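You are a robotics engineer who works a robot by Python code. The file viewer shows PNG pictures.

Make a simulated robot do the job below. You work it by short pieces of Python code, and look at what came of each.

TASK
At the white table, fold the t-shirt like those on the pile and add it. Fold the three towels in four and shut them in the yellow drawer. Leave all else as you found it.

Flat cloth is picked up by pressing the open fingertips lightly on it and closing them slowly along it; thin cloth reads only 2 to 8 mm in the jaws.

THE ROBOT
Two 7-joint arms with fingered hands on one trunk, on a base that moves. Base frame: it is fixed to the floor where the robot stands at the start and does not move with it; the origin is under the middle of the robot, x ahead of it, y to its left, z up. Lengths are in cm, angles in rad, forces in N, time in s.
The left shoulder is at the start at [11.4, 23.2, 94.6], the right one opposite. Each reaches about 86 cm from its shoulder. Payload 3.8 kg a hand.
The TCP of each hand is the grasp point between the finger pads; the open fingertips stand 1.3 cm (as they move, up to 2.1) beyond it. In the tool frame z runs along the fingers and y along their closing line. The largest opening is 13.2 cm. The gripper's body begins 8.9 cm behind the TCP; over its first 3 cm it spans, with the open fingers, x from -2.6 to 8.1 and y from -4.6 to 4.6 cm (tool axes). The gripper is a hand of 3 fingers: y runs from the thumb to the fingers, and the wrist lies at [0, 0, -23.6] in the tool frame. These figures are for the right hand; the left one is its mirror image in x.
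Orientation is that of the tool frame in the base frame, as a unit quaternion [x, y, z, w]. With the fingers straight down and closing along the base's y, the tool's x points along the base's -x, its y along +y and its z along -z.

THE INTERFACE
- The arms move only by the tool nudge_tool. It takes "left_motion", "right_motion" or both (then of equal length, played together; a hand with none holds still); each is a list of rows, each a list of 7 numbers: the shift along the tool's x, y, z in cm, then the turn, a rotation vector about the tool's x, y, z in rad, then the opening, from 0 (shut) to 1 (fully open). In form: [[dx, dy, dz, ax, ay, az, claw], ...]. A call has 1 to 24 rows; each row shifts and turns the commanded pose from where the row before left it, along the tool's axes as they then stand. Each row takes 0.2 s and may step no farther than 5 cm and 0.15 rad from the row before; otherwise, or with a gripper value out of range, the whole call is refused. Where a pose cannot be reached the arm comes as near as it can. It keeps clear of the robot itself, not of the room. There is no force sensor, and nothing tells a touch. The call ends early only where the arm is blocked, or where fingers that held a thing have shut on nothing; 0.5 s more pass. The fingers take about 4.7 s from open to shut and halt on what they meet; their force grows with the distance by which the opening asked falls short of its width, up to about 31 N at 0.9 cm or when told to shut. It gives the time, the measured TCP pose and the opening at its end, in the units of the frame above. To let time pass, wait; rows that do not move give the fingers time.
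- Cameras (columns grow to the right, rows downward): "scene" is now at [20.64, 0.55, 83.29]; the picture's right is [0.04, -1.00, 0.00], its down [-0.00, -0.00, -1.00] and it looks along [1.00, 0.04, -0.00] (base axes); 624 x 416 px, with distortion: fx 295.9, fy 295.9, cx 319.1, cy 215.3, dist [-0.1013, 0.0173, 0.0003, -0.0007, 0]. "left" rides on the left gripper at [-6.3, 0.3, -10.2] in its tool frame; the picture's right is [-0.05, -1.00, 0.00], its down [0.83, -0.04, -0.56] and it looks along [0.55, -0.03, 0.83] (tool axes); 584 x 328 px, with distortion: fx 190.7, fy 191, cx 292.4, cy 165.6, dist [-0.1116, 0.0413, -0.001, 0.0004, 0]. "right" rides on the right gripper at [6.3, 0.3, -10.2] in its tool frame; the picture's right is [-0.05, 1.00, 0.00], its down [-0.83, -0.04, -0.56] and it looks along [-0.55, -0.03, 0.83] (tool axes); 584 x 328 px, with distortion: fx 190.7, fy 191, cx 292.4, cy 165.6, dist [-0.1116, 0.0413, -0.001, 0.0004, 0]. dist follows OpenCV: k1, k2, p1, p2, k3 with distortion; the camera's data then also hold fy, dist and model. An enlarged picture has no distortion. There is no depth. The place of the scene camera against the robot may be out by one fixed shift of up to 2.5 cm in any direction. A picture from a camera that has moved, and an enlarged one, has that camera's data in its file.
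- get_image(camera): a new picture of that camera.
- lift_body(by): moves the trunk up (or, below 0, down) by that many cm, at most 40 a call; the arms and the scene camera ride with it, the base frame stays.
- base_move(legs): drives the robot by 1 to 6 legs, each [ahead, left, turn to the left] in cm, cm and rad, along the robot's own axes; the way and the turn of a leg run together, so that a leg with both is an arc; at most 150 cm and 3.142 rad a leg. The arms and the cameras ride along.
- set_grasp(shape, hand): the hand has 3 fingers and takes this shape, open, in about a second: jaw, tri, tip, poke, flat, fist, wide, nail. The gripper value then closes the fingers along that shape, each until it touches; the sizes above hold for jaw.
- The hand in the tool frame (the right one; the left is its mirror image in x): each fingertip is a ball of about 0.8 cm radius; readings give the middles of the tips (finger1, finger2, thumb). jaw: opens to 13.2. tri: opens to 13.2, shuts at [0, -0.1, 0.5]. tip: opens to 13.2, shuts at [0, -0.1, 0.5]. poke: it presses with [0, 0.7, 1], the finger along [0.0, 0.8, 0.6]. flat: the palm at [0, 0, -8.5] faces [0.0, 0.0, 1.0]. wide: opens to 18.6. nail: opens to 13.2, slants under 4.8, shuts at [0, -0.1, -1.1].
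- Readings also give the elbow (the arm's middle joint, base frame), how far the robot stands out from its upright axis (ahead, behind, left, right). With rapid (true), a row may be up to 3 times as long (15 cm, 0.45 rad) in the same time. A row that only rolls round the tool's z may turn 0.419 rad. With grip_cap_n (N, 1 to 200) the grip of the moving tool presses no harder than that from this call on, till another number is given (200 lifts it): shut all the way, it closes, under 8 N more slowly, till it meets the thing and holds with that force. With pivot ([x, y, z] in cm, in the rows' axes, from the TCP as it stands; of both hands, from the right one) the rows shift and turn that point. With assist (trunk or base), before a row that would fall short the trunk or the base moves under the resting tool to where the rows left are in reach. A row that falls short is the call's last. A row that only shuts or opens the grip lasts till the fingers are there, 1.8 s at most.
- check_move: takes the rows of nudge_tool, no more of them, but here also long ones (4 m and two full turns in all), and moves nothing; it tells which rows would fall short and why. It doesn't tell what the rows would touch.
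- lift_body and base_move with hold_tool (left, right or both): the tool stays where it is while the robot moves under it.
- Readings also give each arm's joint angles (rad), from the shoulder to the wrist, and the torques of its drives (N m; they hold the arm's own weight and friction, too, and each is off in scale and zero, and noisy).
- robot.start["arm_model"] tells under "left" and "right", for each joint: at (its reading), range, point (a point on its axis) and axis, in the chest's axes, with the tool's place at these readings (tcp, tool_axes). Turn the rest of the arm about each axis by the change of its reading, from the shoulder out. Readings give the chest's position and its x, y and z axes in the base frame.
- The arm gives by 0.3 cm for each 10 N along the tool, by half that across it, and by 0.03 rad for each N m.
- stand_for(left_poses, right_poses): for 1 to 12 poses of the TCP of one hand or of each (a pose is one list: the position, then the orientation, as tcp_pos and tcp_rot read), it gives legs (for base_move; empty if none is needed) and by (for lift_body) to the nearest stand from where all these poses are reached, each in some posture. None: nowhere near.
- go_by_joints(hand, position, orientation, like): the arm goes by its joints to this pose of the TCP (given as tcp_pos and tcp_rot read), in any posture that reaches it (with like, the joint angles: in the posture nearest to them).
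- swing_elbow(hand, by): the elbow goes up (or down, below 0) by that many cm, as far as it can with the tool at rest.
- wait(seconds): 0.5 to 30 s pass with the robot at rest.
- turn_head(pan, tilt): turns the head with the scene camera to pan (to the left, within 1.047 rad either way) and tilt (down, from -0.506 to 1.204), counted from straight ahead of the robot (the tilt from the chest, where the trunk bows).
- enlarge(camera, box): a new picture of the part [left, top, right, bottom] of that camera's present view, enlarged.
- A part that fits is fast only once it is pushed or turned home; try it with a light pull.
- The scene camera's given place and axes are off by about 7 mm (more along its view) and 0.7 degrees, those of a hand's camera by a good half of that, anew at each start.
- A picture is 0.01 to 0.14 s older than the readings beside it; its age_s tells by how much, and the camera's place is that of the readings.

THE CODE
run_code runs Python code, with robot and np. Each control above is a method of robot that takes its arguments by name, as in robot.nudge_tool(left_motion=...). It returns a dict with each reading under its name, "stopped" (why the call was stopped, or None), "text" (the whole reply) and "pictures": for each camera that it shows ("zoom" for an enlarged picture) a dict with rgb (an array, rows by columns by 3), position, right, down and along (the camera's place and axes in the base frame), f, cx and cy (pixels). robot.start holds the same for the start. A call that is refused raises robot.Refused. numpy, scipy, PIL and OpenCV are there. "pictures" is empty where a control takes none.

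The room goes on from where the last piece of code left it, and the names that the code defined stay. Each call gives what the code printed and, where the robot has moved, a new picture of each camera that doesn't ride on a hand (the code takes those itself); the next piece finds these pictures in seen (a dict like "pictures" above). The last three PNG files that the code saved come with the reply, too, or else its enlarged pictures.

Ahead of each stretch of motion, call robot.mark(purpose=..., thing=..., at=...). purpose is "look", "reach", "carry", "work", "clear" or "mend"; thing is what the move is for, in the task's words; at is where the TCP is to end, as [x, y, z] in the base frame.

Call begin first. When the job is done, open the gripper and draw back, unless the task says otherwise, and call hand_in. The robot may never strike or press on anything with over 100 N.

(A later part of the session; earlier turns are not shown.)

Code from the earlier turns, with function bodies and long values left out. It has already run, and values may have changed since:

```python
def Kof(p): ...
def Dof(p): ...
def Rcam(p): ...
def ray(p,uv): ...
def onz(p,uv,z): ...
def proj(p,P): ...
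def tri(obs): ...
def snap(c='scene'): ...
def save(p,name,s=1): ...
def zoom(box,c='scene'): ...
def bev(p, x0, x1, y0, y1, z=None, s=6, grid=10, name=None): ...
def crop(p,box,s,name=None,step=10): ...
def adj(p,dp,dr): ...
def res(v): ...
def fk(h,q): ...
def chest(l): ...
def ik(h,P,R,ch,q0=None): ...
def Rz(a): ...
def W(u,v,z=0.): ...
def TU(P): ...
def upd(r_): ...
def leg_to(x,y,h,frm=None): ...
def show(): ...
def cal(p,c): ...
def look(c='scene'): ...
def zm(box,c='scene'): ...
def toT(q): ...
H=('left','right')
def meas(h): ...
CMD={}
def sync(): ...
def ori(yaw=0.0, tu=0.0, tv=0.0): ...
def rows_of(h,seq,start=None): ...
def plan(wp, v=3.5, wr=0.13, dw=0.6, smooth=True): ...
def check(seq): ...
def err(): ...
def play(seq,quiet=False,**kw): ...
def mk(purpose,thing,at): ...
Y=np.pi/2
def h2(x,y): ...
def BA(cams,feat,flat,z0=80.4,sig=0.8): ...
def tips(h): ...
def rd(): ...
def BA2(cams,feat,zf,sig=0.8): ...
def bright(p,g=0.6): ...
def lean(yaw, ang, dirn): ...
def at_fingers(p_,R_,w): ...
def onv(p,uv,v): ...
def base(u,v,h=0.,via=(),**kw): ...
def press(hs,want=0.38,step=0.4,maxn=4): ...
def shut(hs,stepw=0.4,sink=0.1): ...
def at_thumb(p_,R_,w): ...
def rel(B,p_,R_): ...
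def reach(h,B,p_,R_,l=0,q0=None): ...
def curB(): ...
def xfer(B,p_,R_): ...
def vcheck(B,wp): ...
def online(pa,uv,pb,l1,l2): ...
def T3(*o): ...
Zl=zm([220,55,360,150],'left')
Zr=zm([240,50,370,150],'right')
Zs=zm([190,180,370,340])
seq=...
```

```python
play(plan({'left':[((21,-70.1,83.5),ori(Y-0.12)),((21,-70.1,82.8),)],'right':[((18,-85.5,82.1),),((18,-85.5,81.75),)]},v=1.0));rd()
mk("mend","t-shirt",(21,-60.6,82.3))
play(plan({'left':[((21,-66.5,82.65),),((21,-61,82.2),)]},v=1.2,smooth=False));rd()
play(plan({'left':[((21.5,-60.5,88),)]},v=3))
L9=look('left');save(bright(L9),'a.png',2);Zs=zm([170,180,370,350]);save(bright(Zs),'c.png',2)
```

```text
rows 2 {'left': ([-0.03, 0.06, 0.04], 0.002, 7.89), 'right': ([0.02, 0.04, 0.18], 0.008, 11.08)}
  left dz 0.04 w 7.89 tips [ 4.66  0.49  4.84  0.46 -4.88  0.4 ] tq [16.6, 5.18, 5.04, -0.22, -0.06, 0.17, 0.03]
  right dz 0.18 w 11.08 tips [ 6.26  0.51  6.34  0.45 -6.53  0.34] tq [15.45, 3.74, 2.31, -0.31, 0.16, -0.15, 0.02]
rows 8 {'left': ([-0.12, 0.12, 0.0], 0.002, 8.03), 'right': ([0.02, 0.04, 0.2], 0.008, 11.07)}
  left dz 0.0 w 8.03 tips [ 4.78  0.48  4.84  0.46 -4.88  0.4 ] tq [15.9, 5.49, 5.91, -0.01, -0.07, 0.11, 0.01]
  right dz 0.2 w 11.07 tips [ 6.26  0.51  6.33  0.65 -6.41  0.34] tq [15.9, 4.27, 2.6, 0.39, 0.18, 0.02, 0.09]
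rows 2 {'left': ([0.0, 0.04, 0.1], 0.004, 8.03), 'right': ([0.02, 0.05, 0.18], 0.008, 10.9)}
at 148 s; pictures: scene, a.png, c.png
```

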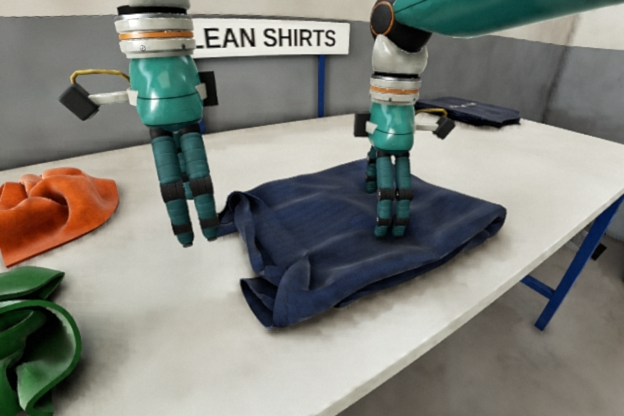

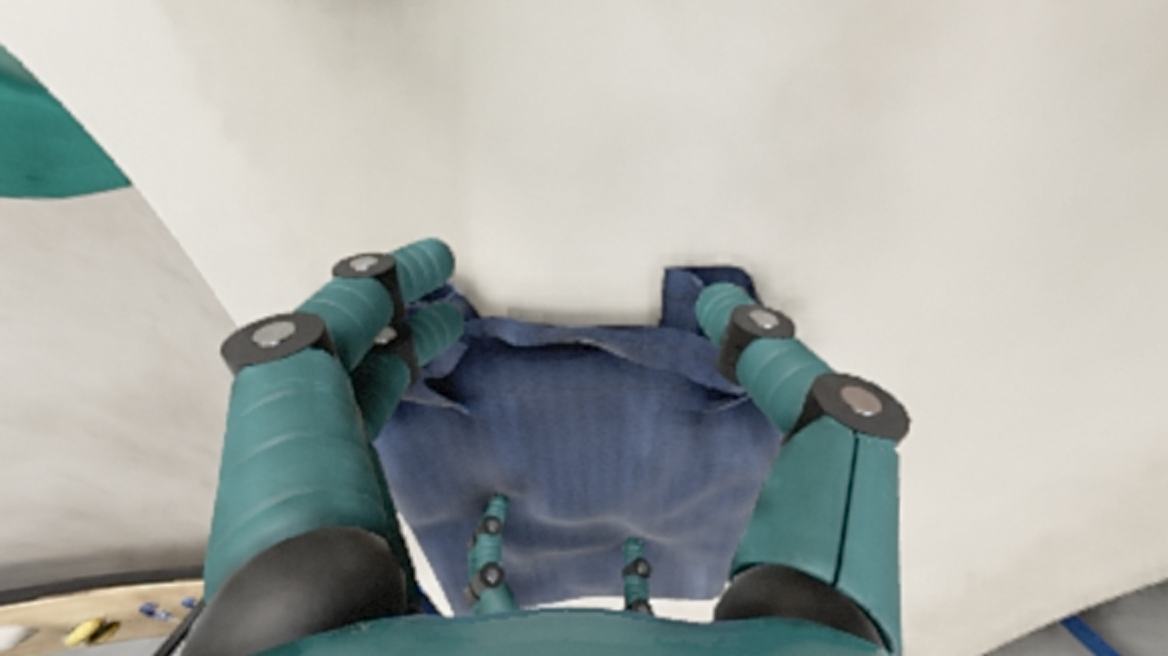

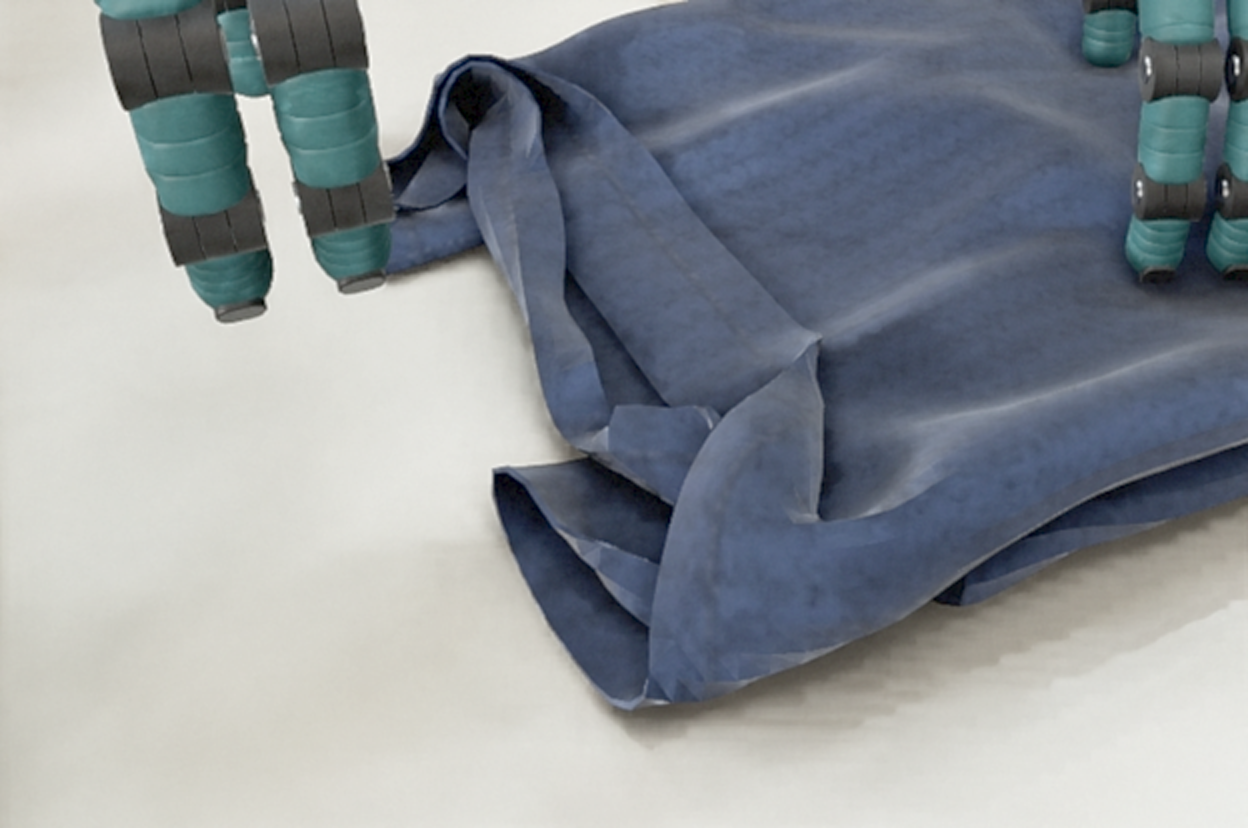

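```python
Rs=ori(0,0,-0.25)
mk("mend","t-shirt",(30,-58,83))
seq=plan({'left':[(at_thumb((28,-72.8,87.5),Rs,6),Rs,6),(at_thumb((28,-73.5,82.8),Rs,6),),(at_thumb((28.3,-69.5,82.8),Rs,6),),(at_thumb((29.3,-65.5,83.0),Rs,6),),(at_thumb((30.3,-61,82.0),Rs,6),),(at_thumb((28,-62,88),Rs,6),)]},v=[3.5,2,1.3,1.3,1.3,3.5],wr=.145,smooth=False)
if 'every row' in check(seq):
    play(seq)
    L9=look('left');save(bright(L9),'a.png',2);Zs=zm([170,180,370,350]);save(bright(Zs),'c.png',2)
```

```text
check: every row is in reach
left fingertips at the last pose, as now bent (base frame): [[92.1, -24.7, 85.8], [89.7, -24.6, 85.8], [90.3, -34.0, 88.3]]
rows 25 {'left': ([-0.03, 0.04, -0.01], 0.006, 6.01), 'right': ([0.01, 0.15, 0.22], 0.008, 11.19)}
at 156 s; pictures: scene, a.png, c.png
```

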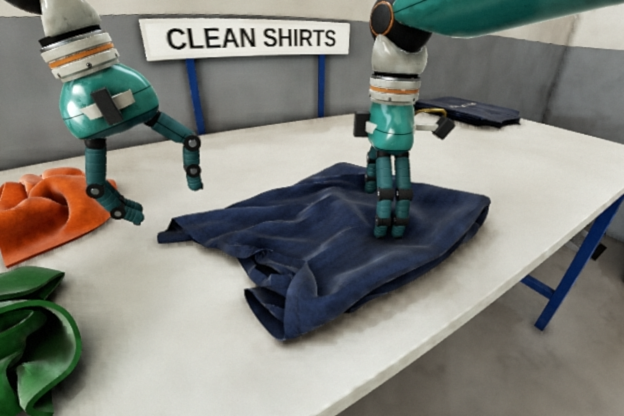

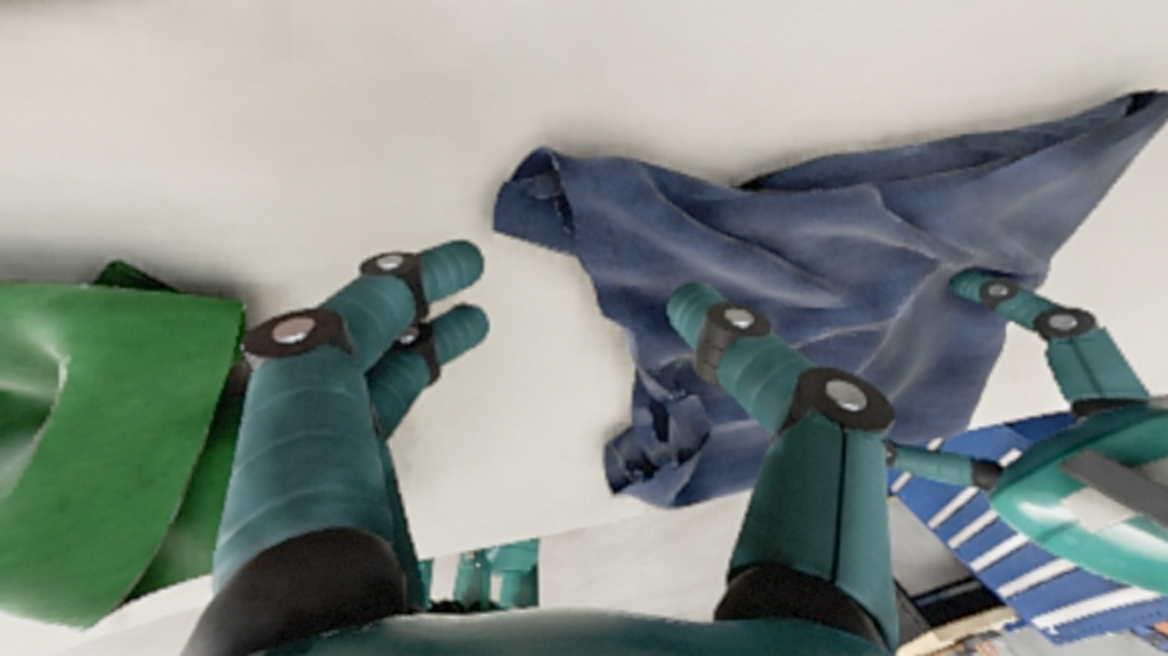

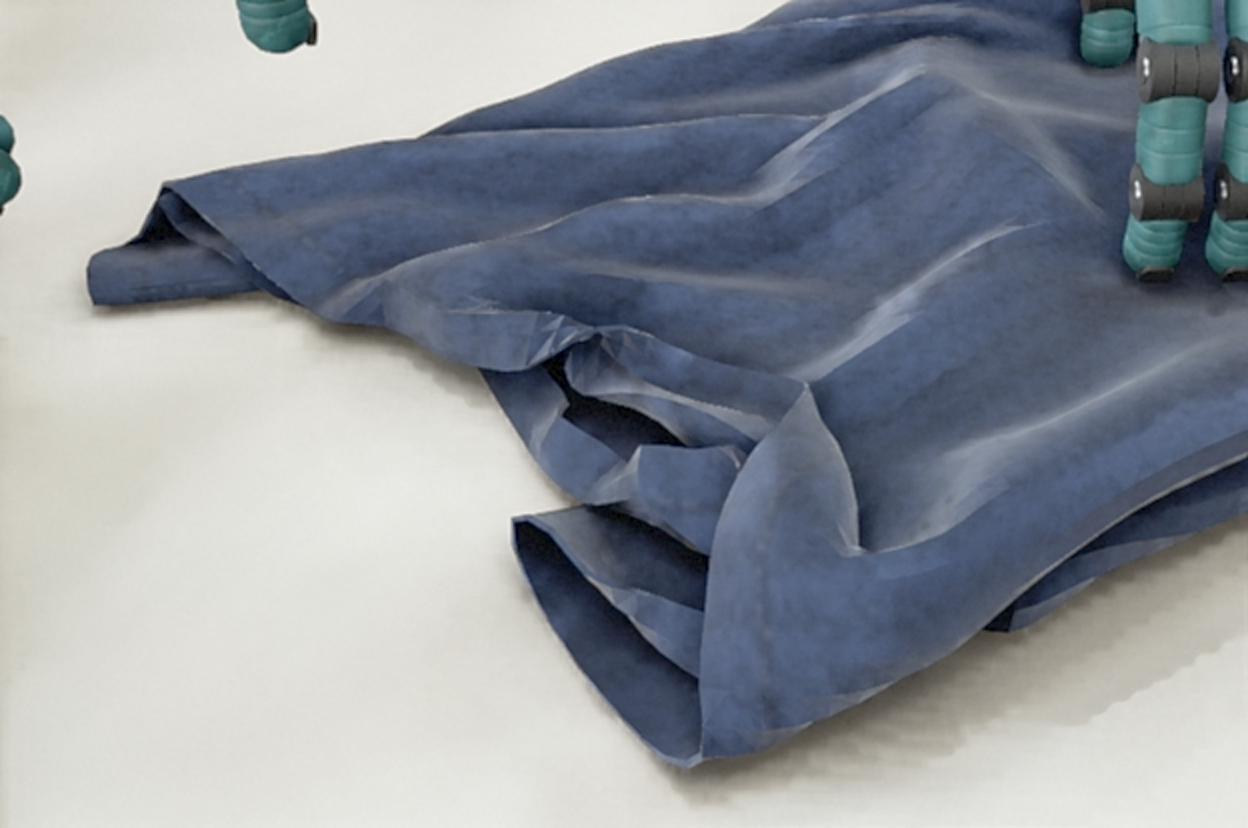

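```python
Zl=zm([285,165,405,265],'left');save(bright(Zl),'a.png',2)
R9=look('right');save(bright(R9),'b.png',2)
for z in(82,83,84): print(z,onz(Zs,np.array([(805,385),(858,550),(700,765),(595,335),(515,520)])/2,z)[:,:2].ravel())
print(tips('right'))
```

```text
82 [ 13.54 -69.35   8.5  -67.68   5.75 -62.7   17.91 -65.86  12.99 -62.  ]
83 [ 12.52 -68.77   7.71 -67.18   5.09 -62.43  16.68 -65.45  12.   -61.76]
84 [ 11.49 -68.19   6.92 -66.67   4.43 -62.16  15.46 -65.03  11.   -61.52]
[[ 12.   -83.24  81.51]
 [ 13.11 -81.12  81.53]
 [ 23.55 -88.52  81.4 ]]
at 156 s; pictures: a.png, b.png
```

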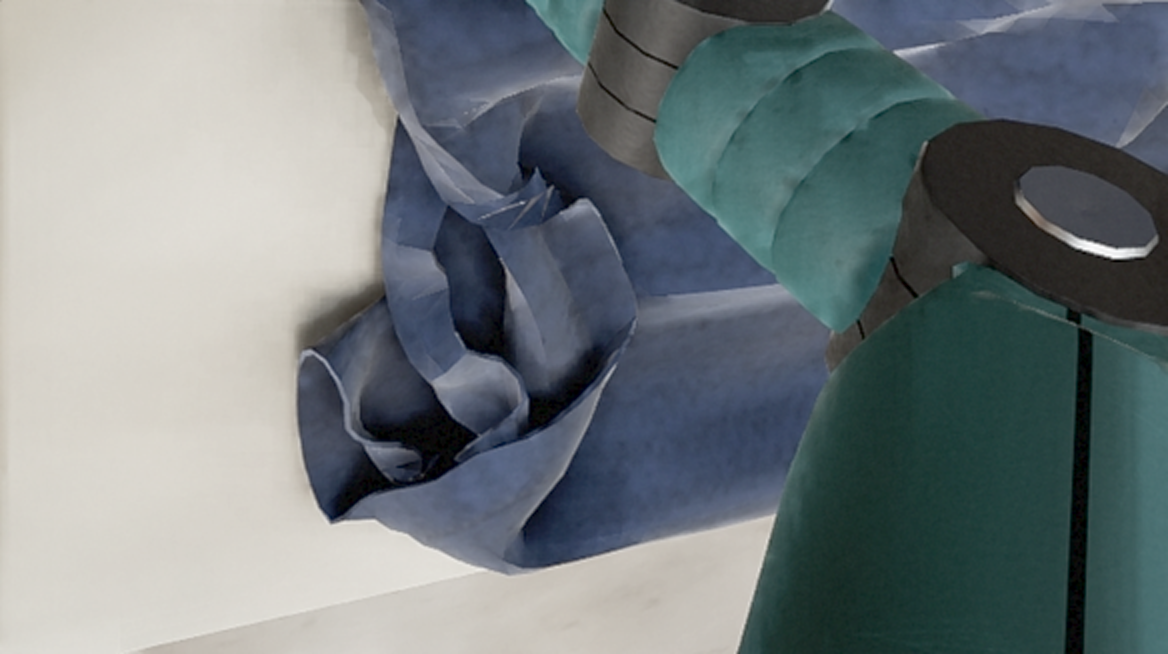

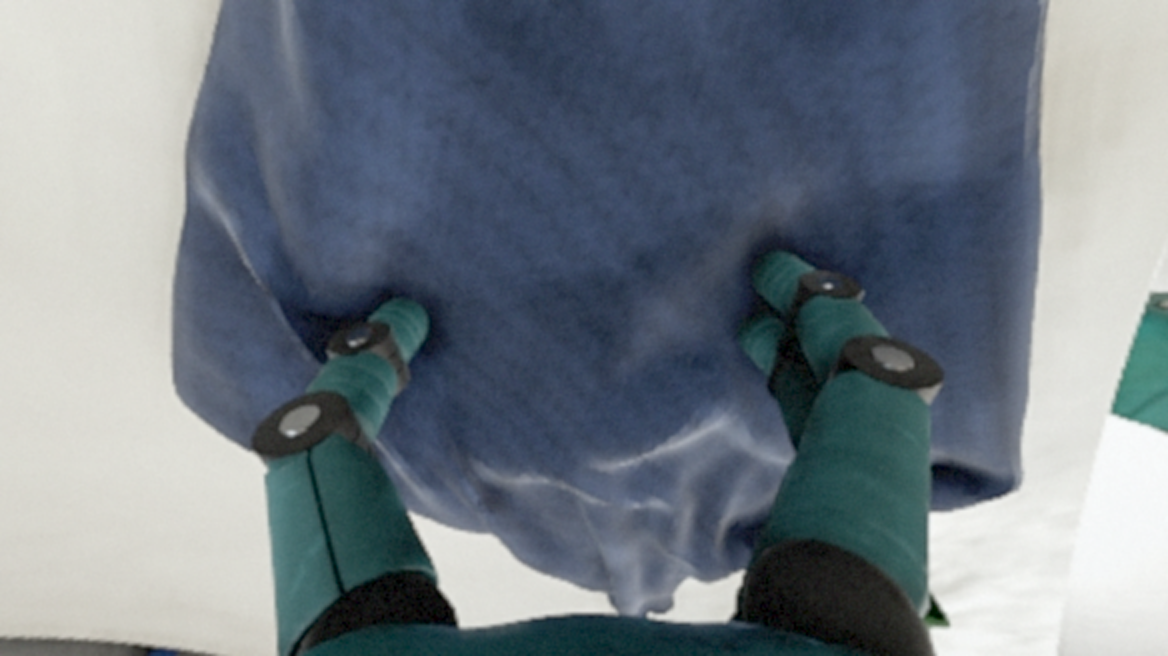

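```python
print(T3((Zs,(805,385)),(Zl,(635,310))))
mk("mend","t-shirt",(9.5,-57,83))
seq=plan({'left':[(at_thumb((12.2,-71.3,87.5),Rs,6),Rs,6),(at_thumb((12.2,-72,82.9),Rs,6),),(at_thumb((11.8,-68,82.9),Rs,6),),(at_thumb((11,-64,83.1),Rs,6),),(at_thumb((10,-60,82.1),Rs,6),),(at_thumb((12,-60,89),Rs,6),)]},v=[3.5,2,1.3,1.3,1.3,3.5],wr=.145,smooth=False)
if 'every row' in check(seq):
    play(seq)
    L9=look('left');save(bright(L9),'a.png',2);Zs=zm([130,150,510,400]);save(bright(Zs),'c.png',2)
```

```text
(array([ 13.85, -69.6 ,  81.76]), [0.0989638394452036, 0.09896383944522667])
check: every row is in reach
left fingertips at the last pose, as now bent (base frame): [[76.2, -22.8, 87.1], [73.8, -22.6, 87.1], [74.6, -30.1, 89.1]]
rows 20 {'left': ([-0.08, 0.09, -0.03], 0.008, 6.01), 'right': ([-0.01, 0.18, 0.22], 0.01, 11.0)}
at 161 s; pictures: scene, a.png, c.png
```

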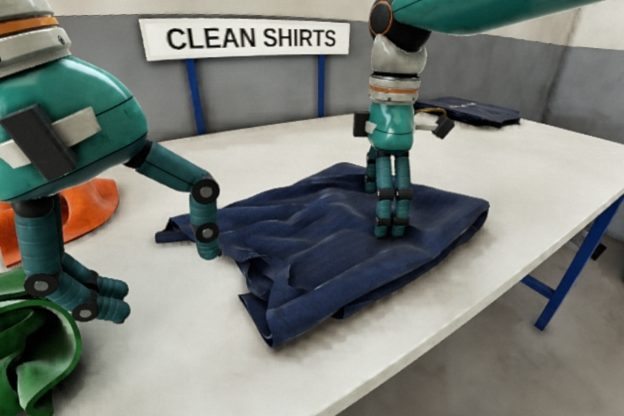

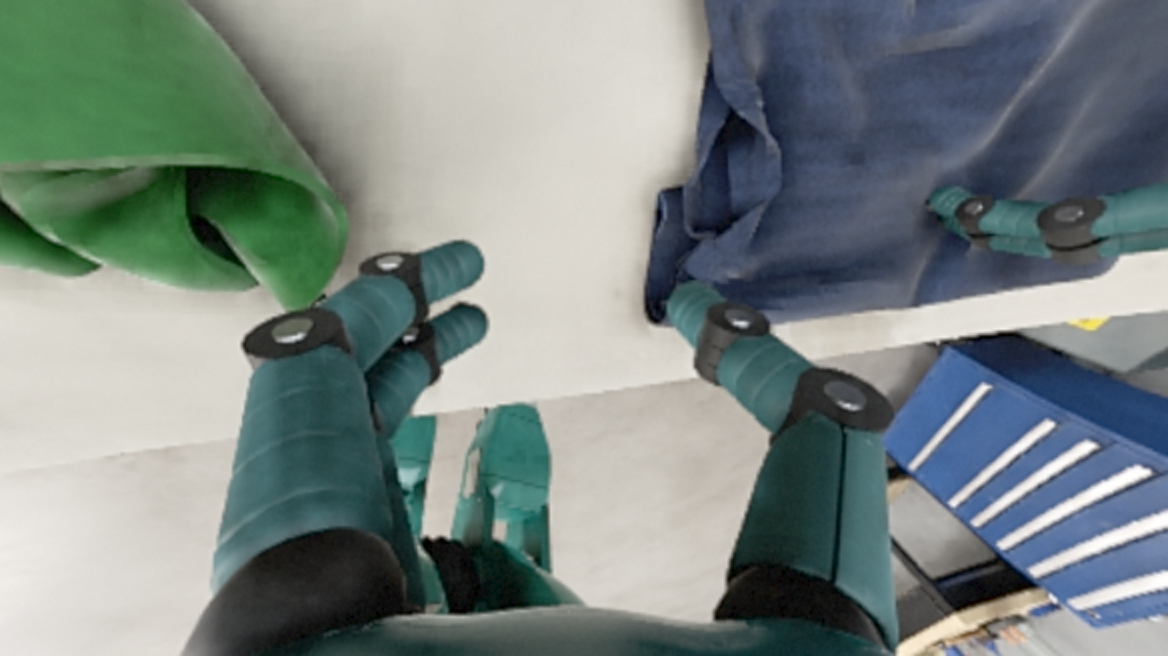

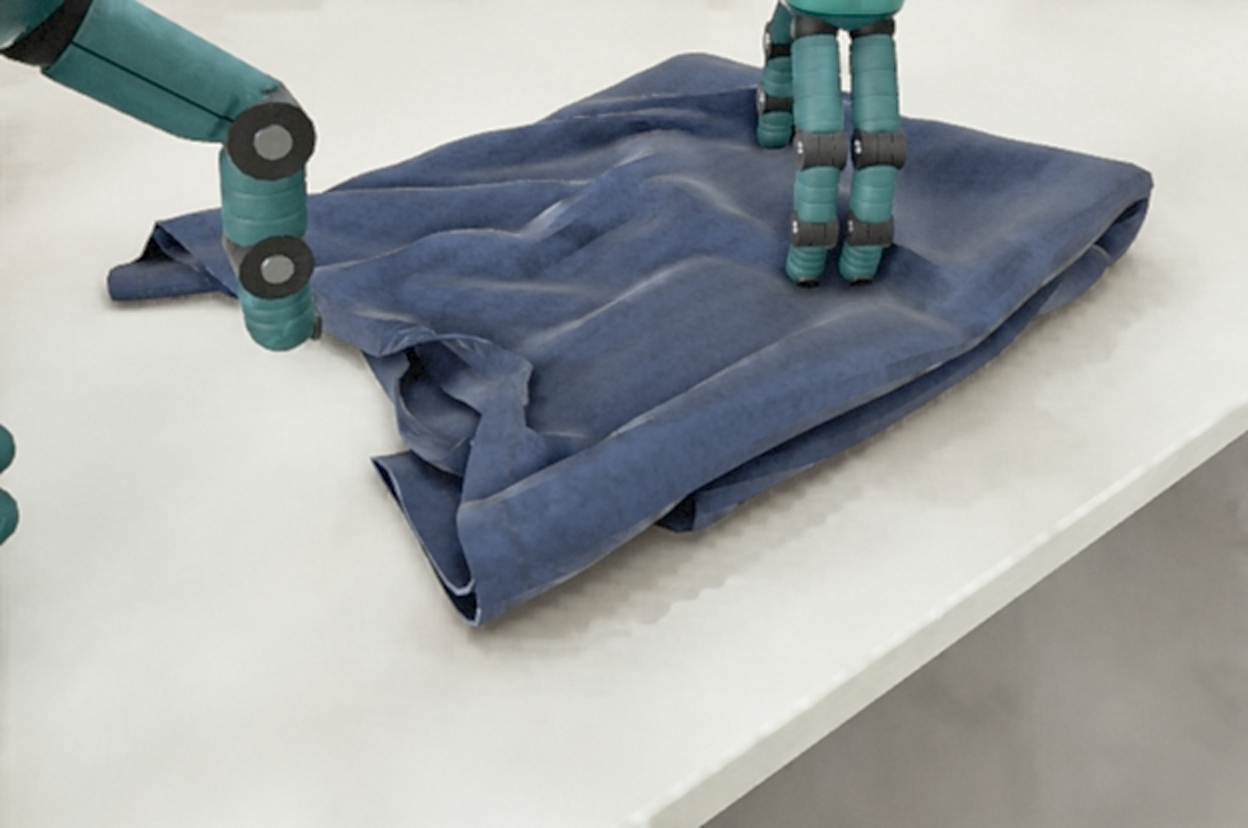

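```python
mk("mend","t-shirt",(18,-78,97))
B=(-34,-79,0.0)
tl=xfer(B,(19,-77,96),ori(-0.5));tr=xfer(B,(8,-106,98),ori(Y))
seq=plan({'left':[(CMD['left'][0]+[2,-1,6],),(tl[0],tl[1],11)],'right':[(CMD['right'][0]+[0,0,8],),(tr[0],tr[1],6)]})
if 'every row' in check(seq):
    play(seq)
    base(*B);show()
    L9=look('left');R9=look('right');S=look();save(bright(L9),'a.png',2)
    save(bright(bev(S,-5,50,-115,-45,s=12,grid=5,z=82)),'b.png');save(bright(bev(L9,-5,50,-115,-45,s=12,grid=5,z=82)),'c.png')
```

```text
check: every row is in reach
left fingertips at the last pose, as now bent (base frame): [[84.5, -42.1, 95.5], [83.5, -39.9, 95.4], [77.0, -44.4, 95.6]]
right fingertips at the last pose, as now bent (base frame): [[49.1, -57.3, 97.6], [50.5, -55.3, 97.5], [60.1, -63.7, 97.6]]
rows 11 {'left': ([-0.07, -0.01, 0.07], 0.007, 10.89), 'right': ([0.11, -0.05, 0.0], 0.009, 5.98)}
base [-33.54 -78.87] 0.006
left T [ 19.03 -76.72  96.07] rot [0.274, 0.962, 0.003, 0.003] w 10.89 q [1.73, 0.503, -1.443, 1.185, -1.433, 1.461, -1.047]
right T [   8.33 -105.72   98.  ] rot [-0.688, 0.725, 0.003, -0.003] w 6.0 q [1.531, 1.34, -1.354, 1.941, 1.716, -1.443, -2.225]
base [27.99, -46.22, -0.054] [-33.54 -78.87   0.  ] trunk [-48.2, 0.0] clock 167.8
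at 168 s; pictures: scene, a.png, b.png, c.png
```

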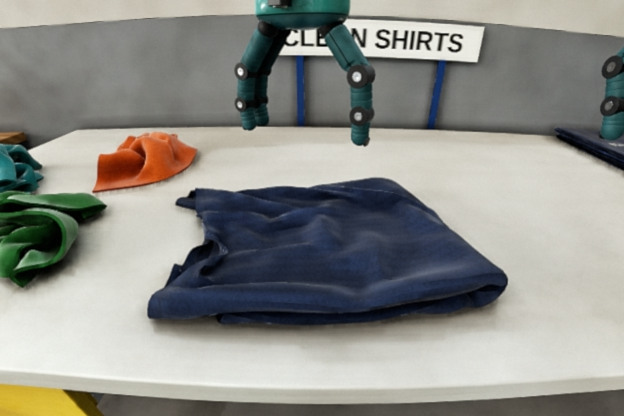

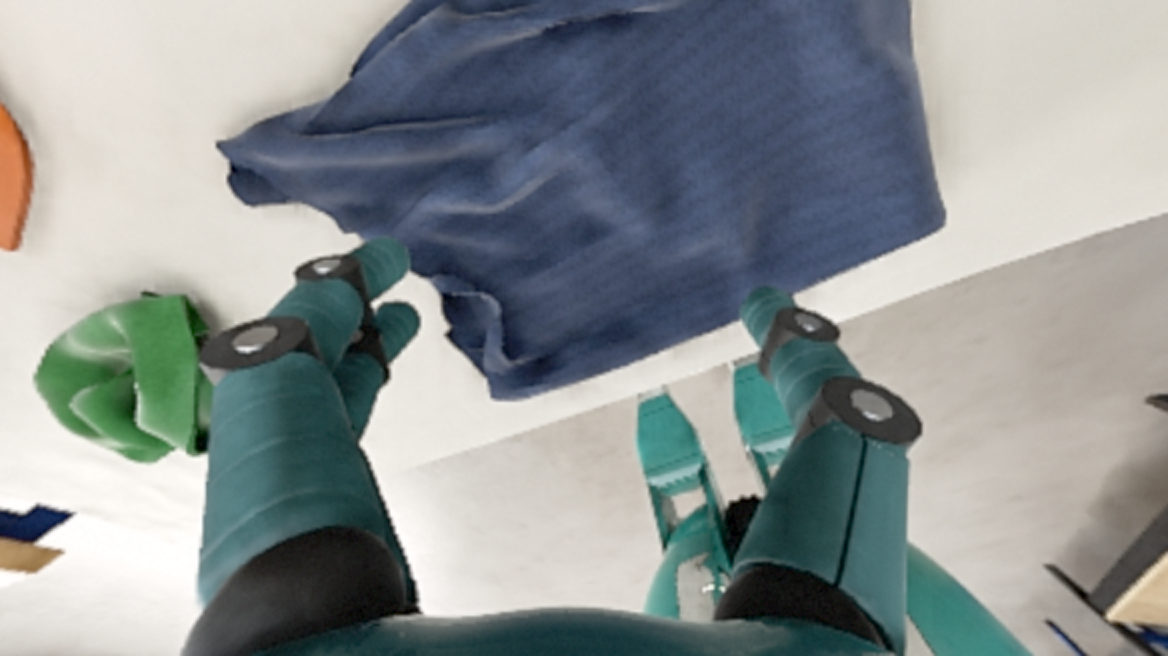

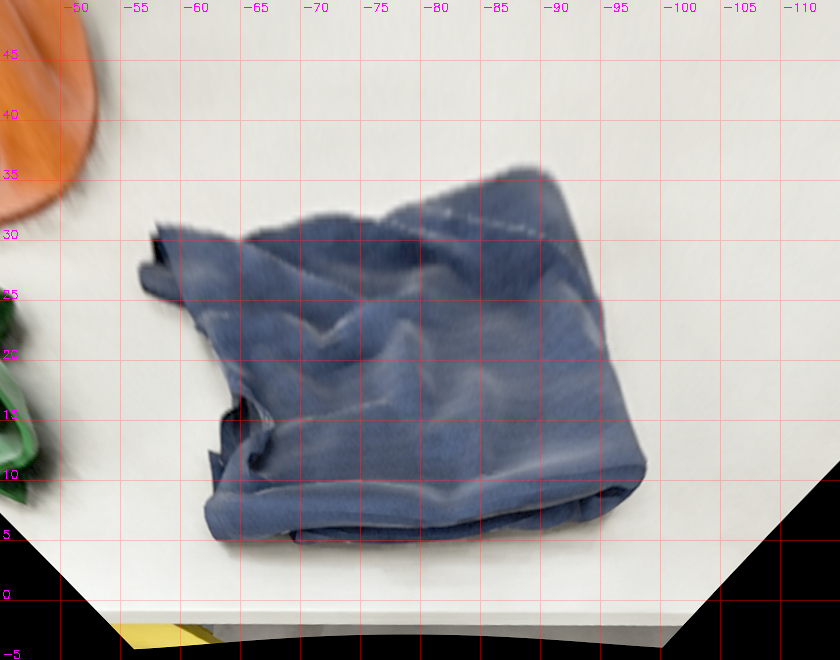

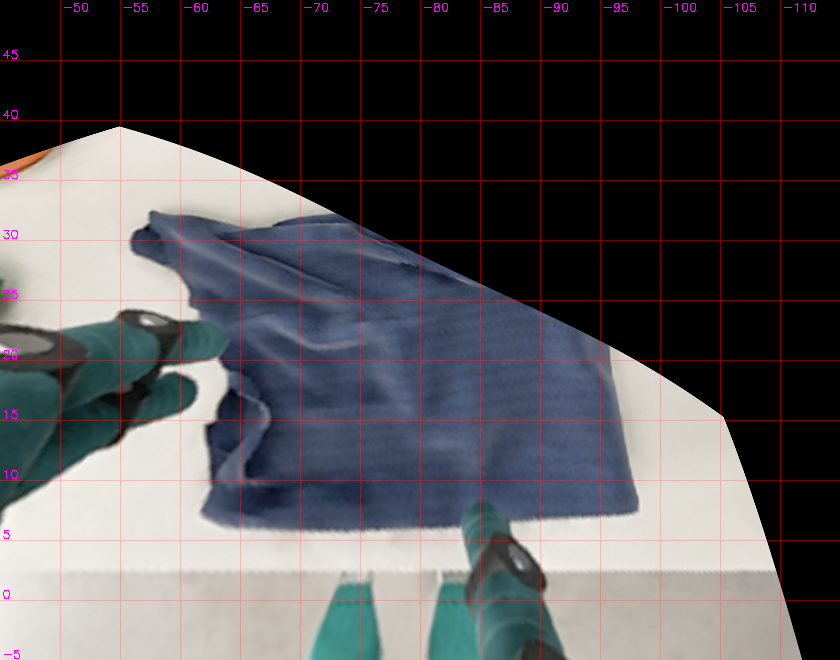

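```python
mk("mend","t-shirt",(12.4,-85,82.3))
play(plan({'left':[((19.5,-77.5,85),ori(-0.5),12),((19.5,-77.5,82.3),)]},v=[3.5,1.3]));rd()
press(['left'],want=0.25,step=0.3,maxn=2)
z=CMD['left'][0][2]
seq=plan({'left':[((17,-82,z),ori(0.3)),((12.4,-85,z),ori(0.88))]},v=1.5,wr=0.09)
if 'every row' in check(seq):
    play(seq);rd()
    S=look();save(bright(bev(S,-10,50,-115,-45,s=12,grid=5,z=81.5)),'b.png');save(bright(look('right')),'a.png',2)
```

```text
rows 6 {'left': ([0.03, -0.07, 0.25], 0.007, 11.83), 'right': ([0.0, -0.08, 0.01], 0.0, 6.0)}
  left dz 0.25 w 11.83 tips [ 6.83  0.5   6.79  0.53 -7.03  0.43] tq [15.68, 4.87, 4.56, 0.02, -0.07, 0.13, -0.12]
  right dz 0.01 w 6.0 tips [ 3.75  0.51  3.78  0.46 -3.85  0.43] tq [12.59, 4.63, 5.69, -1.33, 0.13, -0.05, -0.04]
 dz {'left': 0.25} z {'left': 82.55}
check: every row is in reach
left fingertips at the last pose, as now bent (base frame): [[69.3, -49.6, 82.0], [67.7, -51.3, 82.0], [78.6, -59.8, 82.1]]
rows 16 {'left': ([0.05, -0.13, 0.24], 0.006, 12.03), 'right': ([0.0, -0.08, 0.0], 0.0, 6.0)}
  left dz 0.24 w 12.03 tips [ 6.83  0.5   6.79  0.53 -7.03  0.43] tq [14.84, 3.36, 4.52, 0.01, 0.4, 0.58, -0.04]
  right dz 0.0 w 6.0 tips [ 3.75  0.51  3.78  0.46 -3.85  0.43] tq [13.31, 4.93, 5.85, -0.88, 0.09, -0.06, 0.02]
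at 174 s; pictures: scene, b.png, a.png
```

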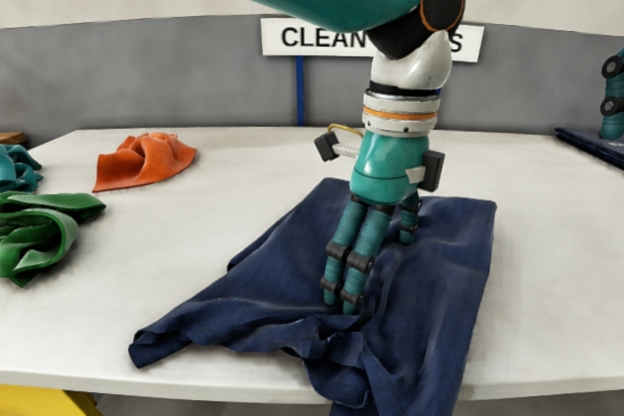

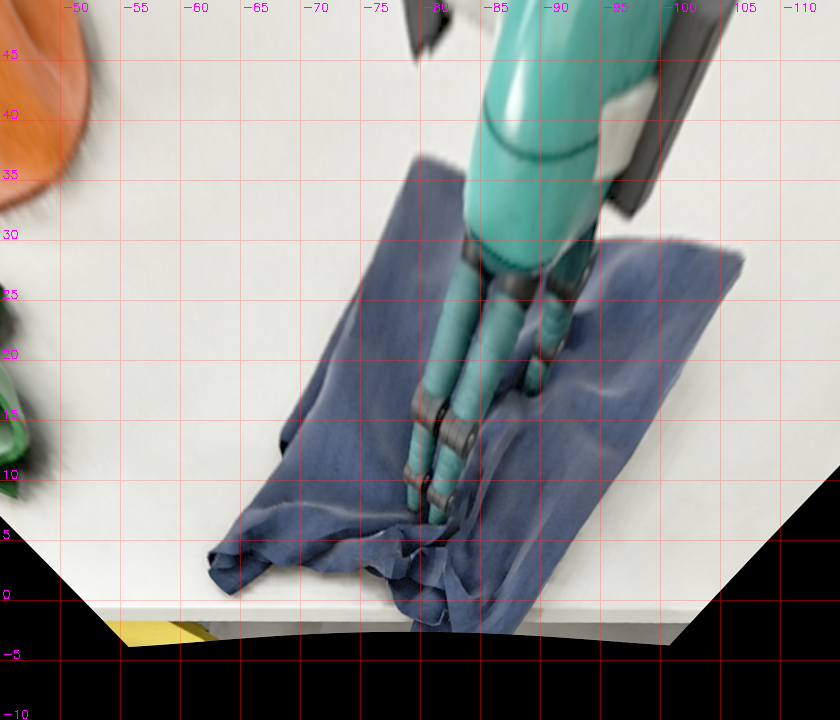

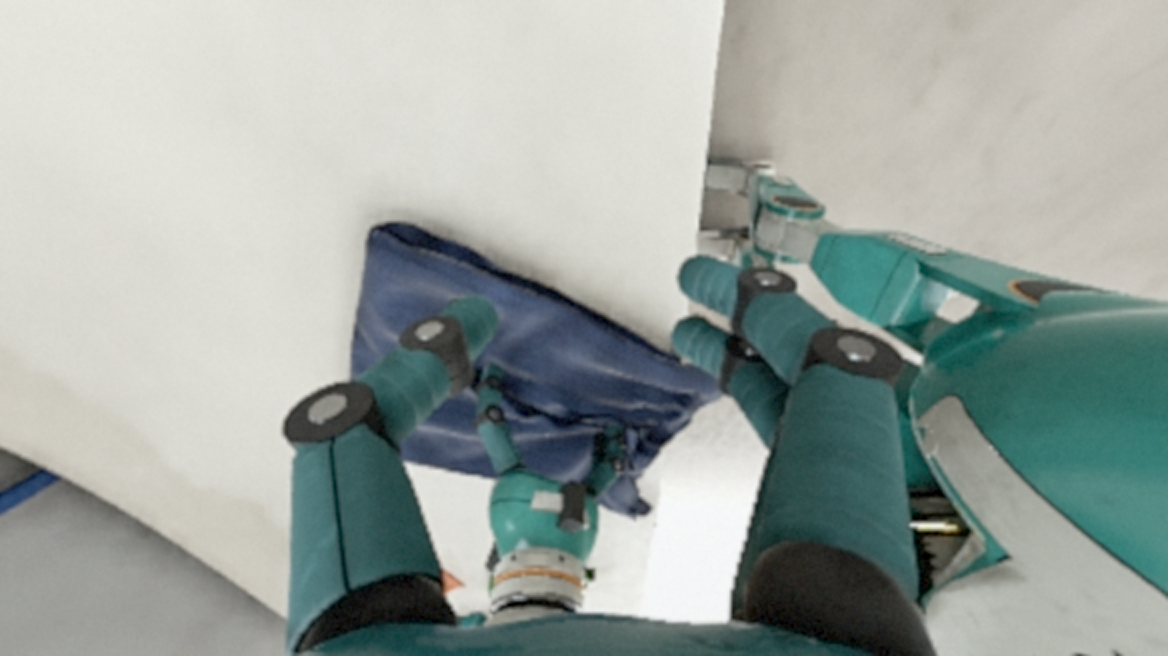

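```python
mk("mend","t-shirt",(16,-74,92))
z=CMD['left'][0][2]
play(plan({'left':[((12.4,-85,z),ori(0.42))]},v=1.5,wr=0.09))
AX=-0.38
seq=plan({'left':[((12.6,-84.8,88),ori(0.6)),((19,-75,92),ori(Y+AX),12)],'right':[((9,-102,95),ori(Y+AX),9),((12,-97,92),ori(Y+AX),12)]})
if 'every row' in check(seq):
    play(seq)
    L9=look('left');R9=look('right');S=look();save(bright(L9),'a.png',2);save(bright(R9),'c.png',2)
    save(bright(bev(S,-10,50,-115,-45,s=12,grid=5,z=82)),'b.png')
```

```text
rows 6 {'left': ([0.08, -0.13, 0.24], 0.006, 11.91), 'right': ([0.0, -0.07, 0.01], 0.0, 6.0)}
check: every row is in reach
left fingertips at the last pose, as now bent (base frame): [[75.0, -41.5, 91.7], [74.0, -43.7, 91.7], [86.9, -48.4, 91.8]]
right fingertips at the last pose, as now bent (base frame): [[68.4, -66.5, 91.7], [69.4, -64.3, 91.7], [75.9, -68.7, 91.8]]
rows 10 {'left': ([0.04, -0.05, 0.18], 0.003, 11.97), 'right': ([-0.05, 0.06, 0.15], 0.004, 12.01)}
at 180 s; pictures: scene, a.png, c.png, b.png
```

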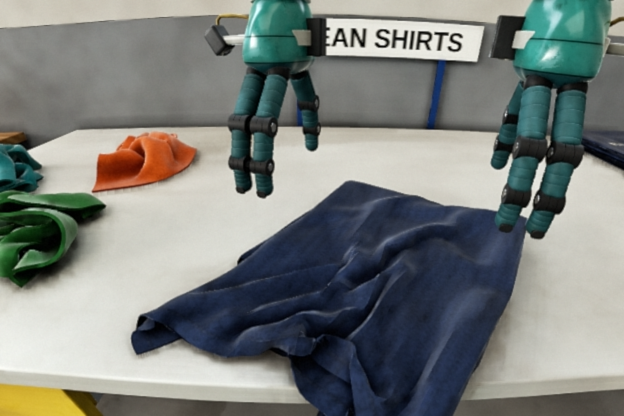

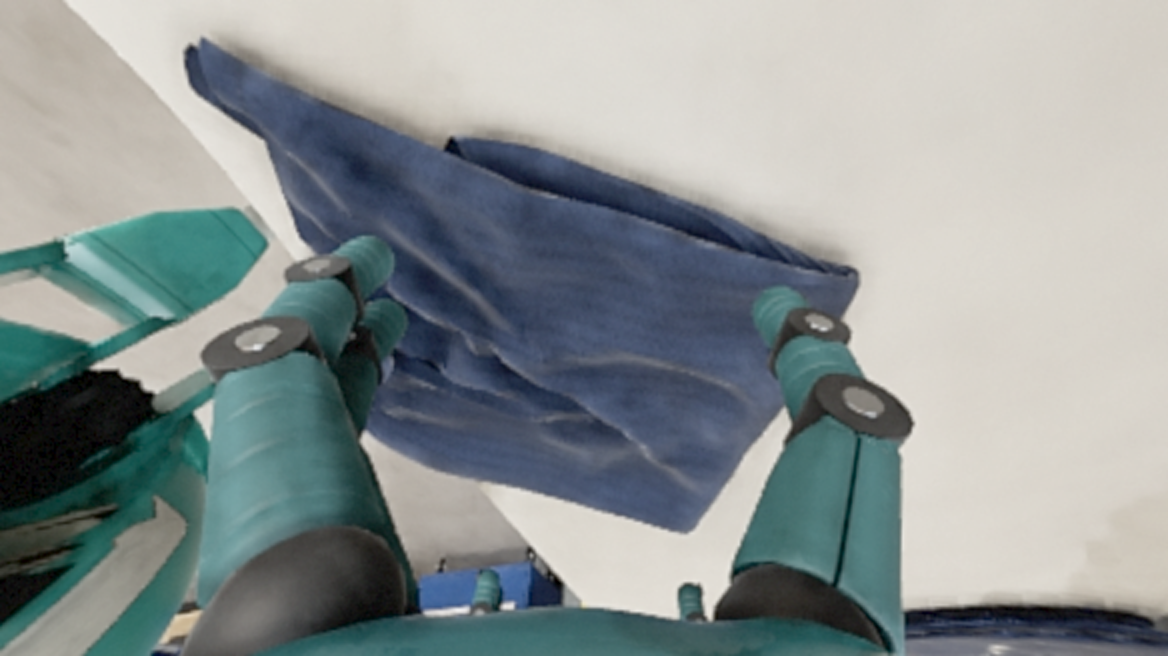

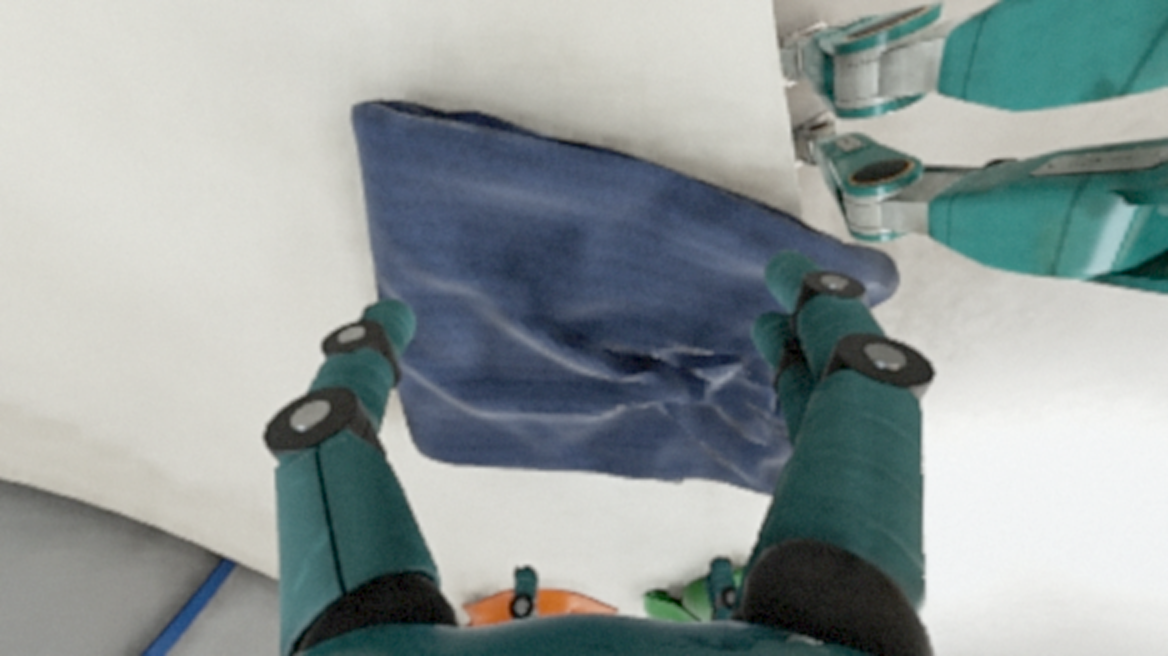

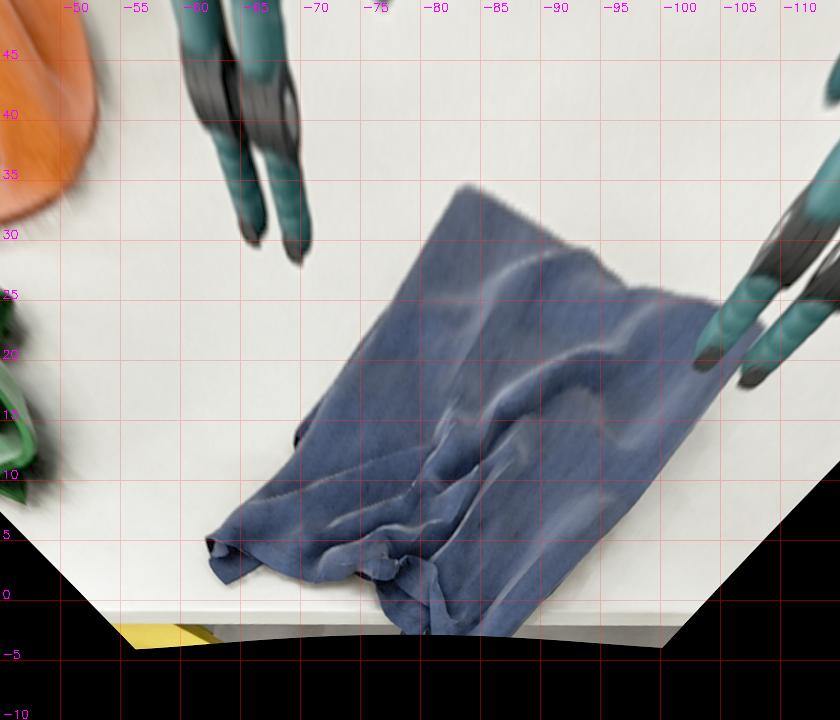

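```python
sync()
AX=-0.64
mk("mend","t-shirt",(13,-76,82.5))
pl=np.array([16.9,-77.2]);pr=np.array([11.2,-93.4]);c=(pl+pr)/2;nn=np.array([0.6,0.8])
play(plan({'left':[((*pl,86),ori(Y+AX),12.5),((*pl,82.6),)],'right':[((*pr,86),ori(Y+AX),12.5),((*pr,82.1),)]},v=[3.5,1.3]));rd()
press(H,want=0.22,step=0.3,maxn=2)
zl,zr=CMD['left'][0][2],CMD['right'][0][2]
wl=[];wr_=[]
for f,sp in((0,1.4),(.5,1.4),(1,1.4)):
    a=0.42*f;cc=c+f*np.array([-1.2,0]);R2_=Rz(a)[:2,:2]
    wl.append(((*(cc+R2_@(pl-c+sp*nn)),zl),ori(Y+AX+a)));wr_.append(((*(cc+R2_@(pr-c-sp*nn)),zr),ori(Y+AX+a)))
seq=plan({'left':wl,'right':wr_},v=0.9,wr=0.07)
if 'every row' in check(seq):
    play(seq);rd()
    S=look();save(bright(bev(S,-10,50,-115,-45,s=12,grid=5,z=81.5)),'b.png')
```

```text
rows 6 {'left': ([-0.04, 0.06, 0.08], 0.002, 12.46), 'right': ([-0.0, 0.08, 0.11], 0.008, 12.55)}
  left dz 0.08 w 12.46 tips [ 7.14  0.54  7.03  0.53 -7.18  0.41] tq [15.37, 5.4, 4.8, -0.06, -0.14, 0.22, 0.03]
  right dz 0.11 w 12.55 tips [ 7.15  0.49  7.05  0.53 -7.17  0.45] tq [15.28, 5.53, 5.41, 0.69, 0.15, -0.03, 0.03]
 dz {'left': 0.08, 'right': 0.11} z {'left': 82.68, 'right': 82.21}
 dz {'left': 0.2, 'right': 0.12} z {'left': 82.5, 'right': 82.22}
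check: every row is in reach
left fingertips at the last pose, as now bent (base frame): [[67.6, -42.3, 81.9], [67.0, -44.6, 81.8], [81.0, -47.4, 81.9]]
right fingertips at the last pose, as now bent (base frame): [[66.6, -64.5, 81.7], [67.3, -62.2, 81.7], [80.6, -67.3, 81.7]]
rows 8 {'left': ([0.03, 0.03, 0.14], 0.01, 12.46), 'right': ([-0.0, 0.1, 0.1], 0.006, 12.51)}
  left dz 0.14 w 12.46 tips [ 7.14  0.54  7.03  0.53 -7.18  0.41] tq [14.41, 4.81, 4.71, 0.56, 0.37, 0.58, 0.04]
  right dz 0.1 w 12.51 tips [ 7.08  0.49  7.06  0.45 -7.17  0.45] tq [15.79, 6.29, 5.79, -0.59, -0.04, -0.25, -0.06]
at 185 s; pictures: scene, b.png
```

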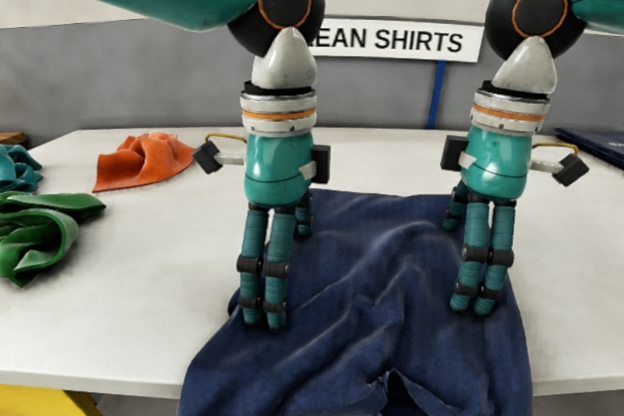

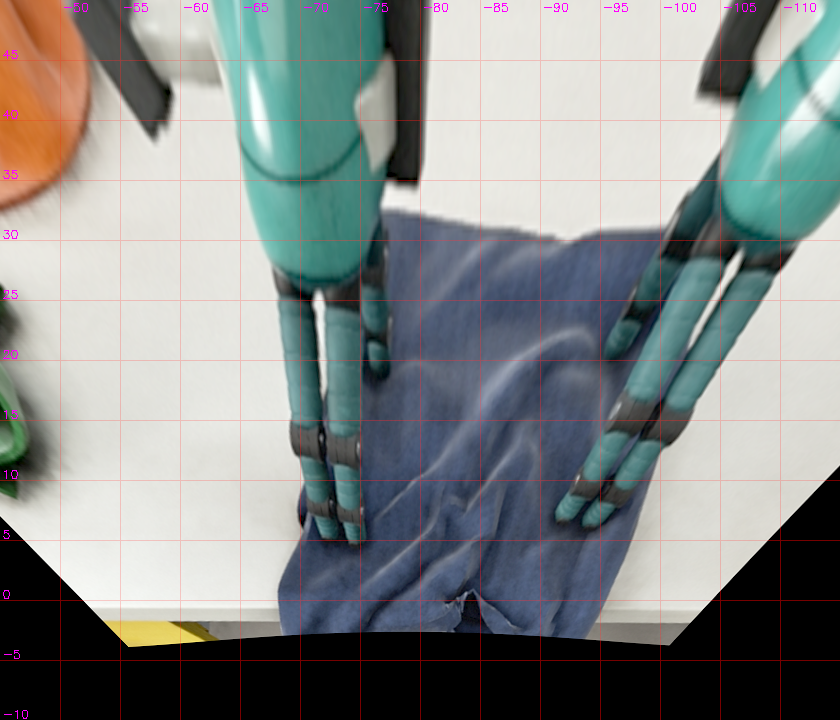

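```python
mk("mend","t-shirt",(13,-74,82.4))
play(plan({'left':[(CMD['left'][0]+[0,0.9,0],ori(Y))],'right':[(CMD['right'][0]+[0,-0.9,0],ori(Y))]},v=0.5,wr=0.06))
mk("reach","t-shirt",(12,-74,93))
play(plan({'left':[(CMD['left'][0]+[0,0,5],),(CMD['left'][0]+[1,1,11],ori(Y,0.3),9)],'right':[(CMD['right'][0]+[0,0,5],),(CMD['right'][0]+[1,-1,11.4],ori(Y,0.3),9)]}))
base(-56,-85,0)
upd(robot.turn_head(pan=0.0,tilt=0.62))
L9=look('left');R9=look('right');S=look();save(bright(L9),'a.png',2);save(bright(R9),'c.png',2)
Zs=zm([200,150,440,310]);save(bright(Zs),'b.png',2);show()
```

```text
rows 4 {'left': ([-0.02, -0.12, 0.18], 0.016, 12.45), 'right': ([-0.07, 0.07, 0.1], 0.005, 12.11)}
rows 8 {'left': ([-0.04, 0.01, 0.01], 0.005, 9.27), 'right': ([0.04, 0.03, 0.11], 0.006, 9.45)}
base [-56.43 -85.28] 0.003
left T [ -9.26 -79.85  93.31] rot [-0.675, 0.722, -0.111, 0.102] w 8.96 q [1.702, 0.75, -1.548, 1.848, -1.819, 1.267, 1.511]
right T [  -8.5  -103.52   93.54] rot [-0.676, 0.722, -0.108, 0.102] w 8.83 q [1.532, 1.112, -1.443, 1.977, 1.3, -1.248, -1.874]
base [4.74, -51.24, -0.057] [-56.45 -85.28   0.  ] trunk [-48.2, 0.0] clock 192.8
at 193 s; pictures: scene, a.png, c.png, b.png
```

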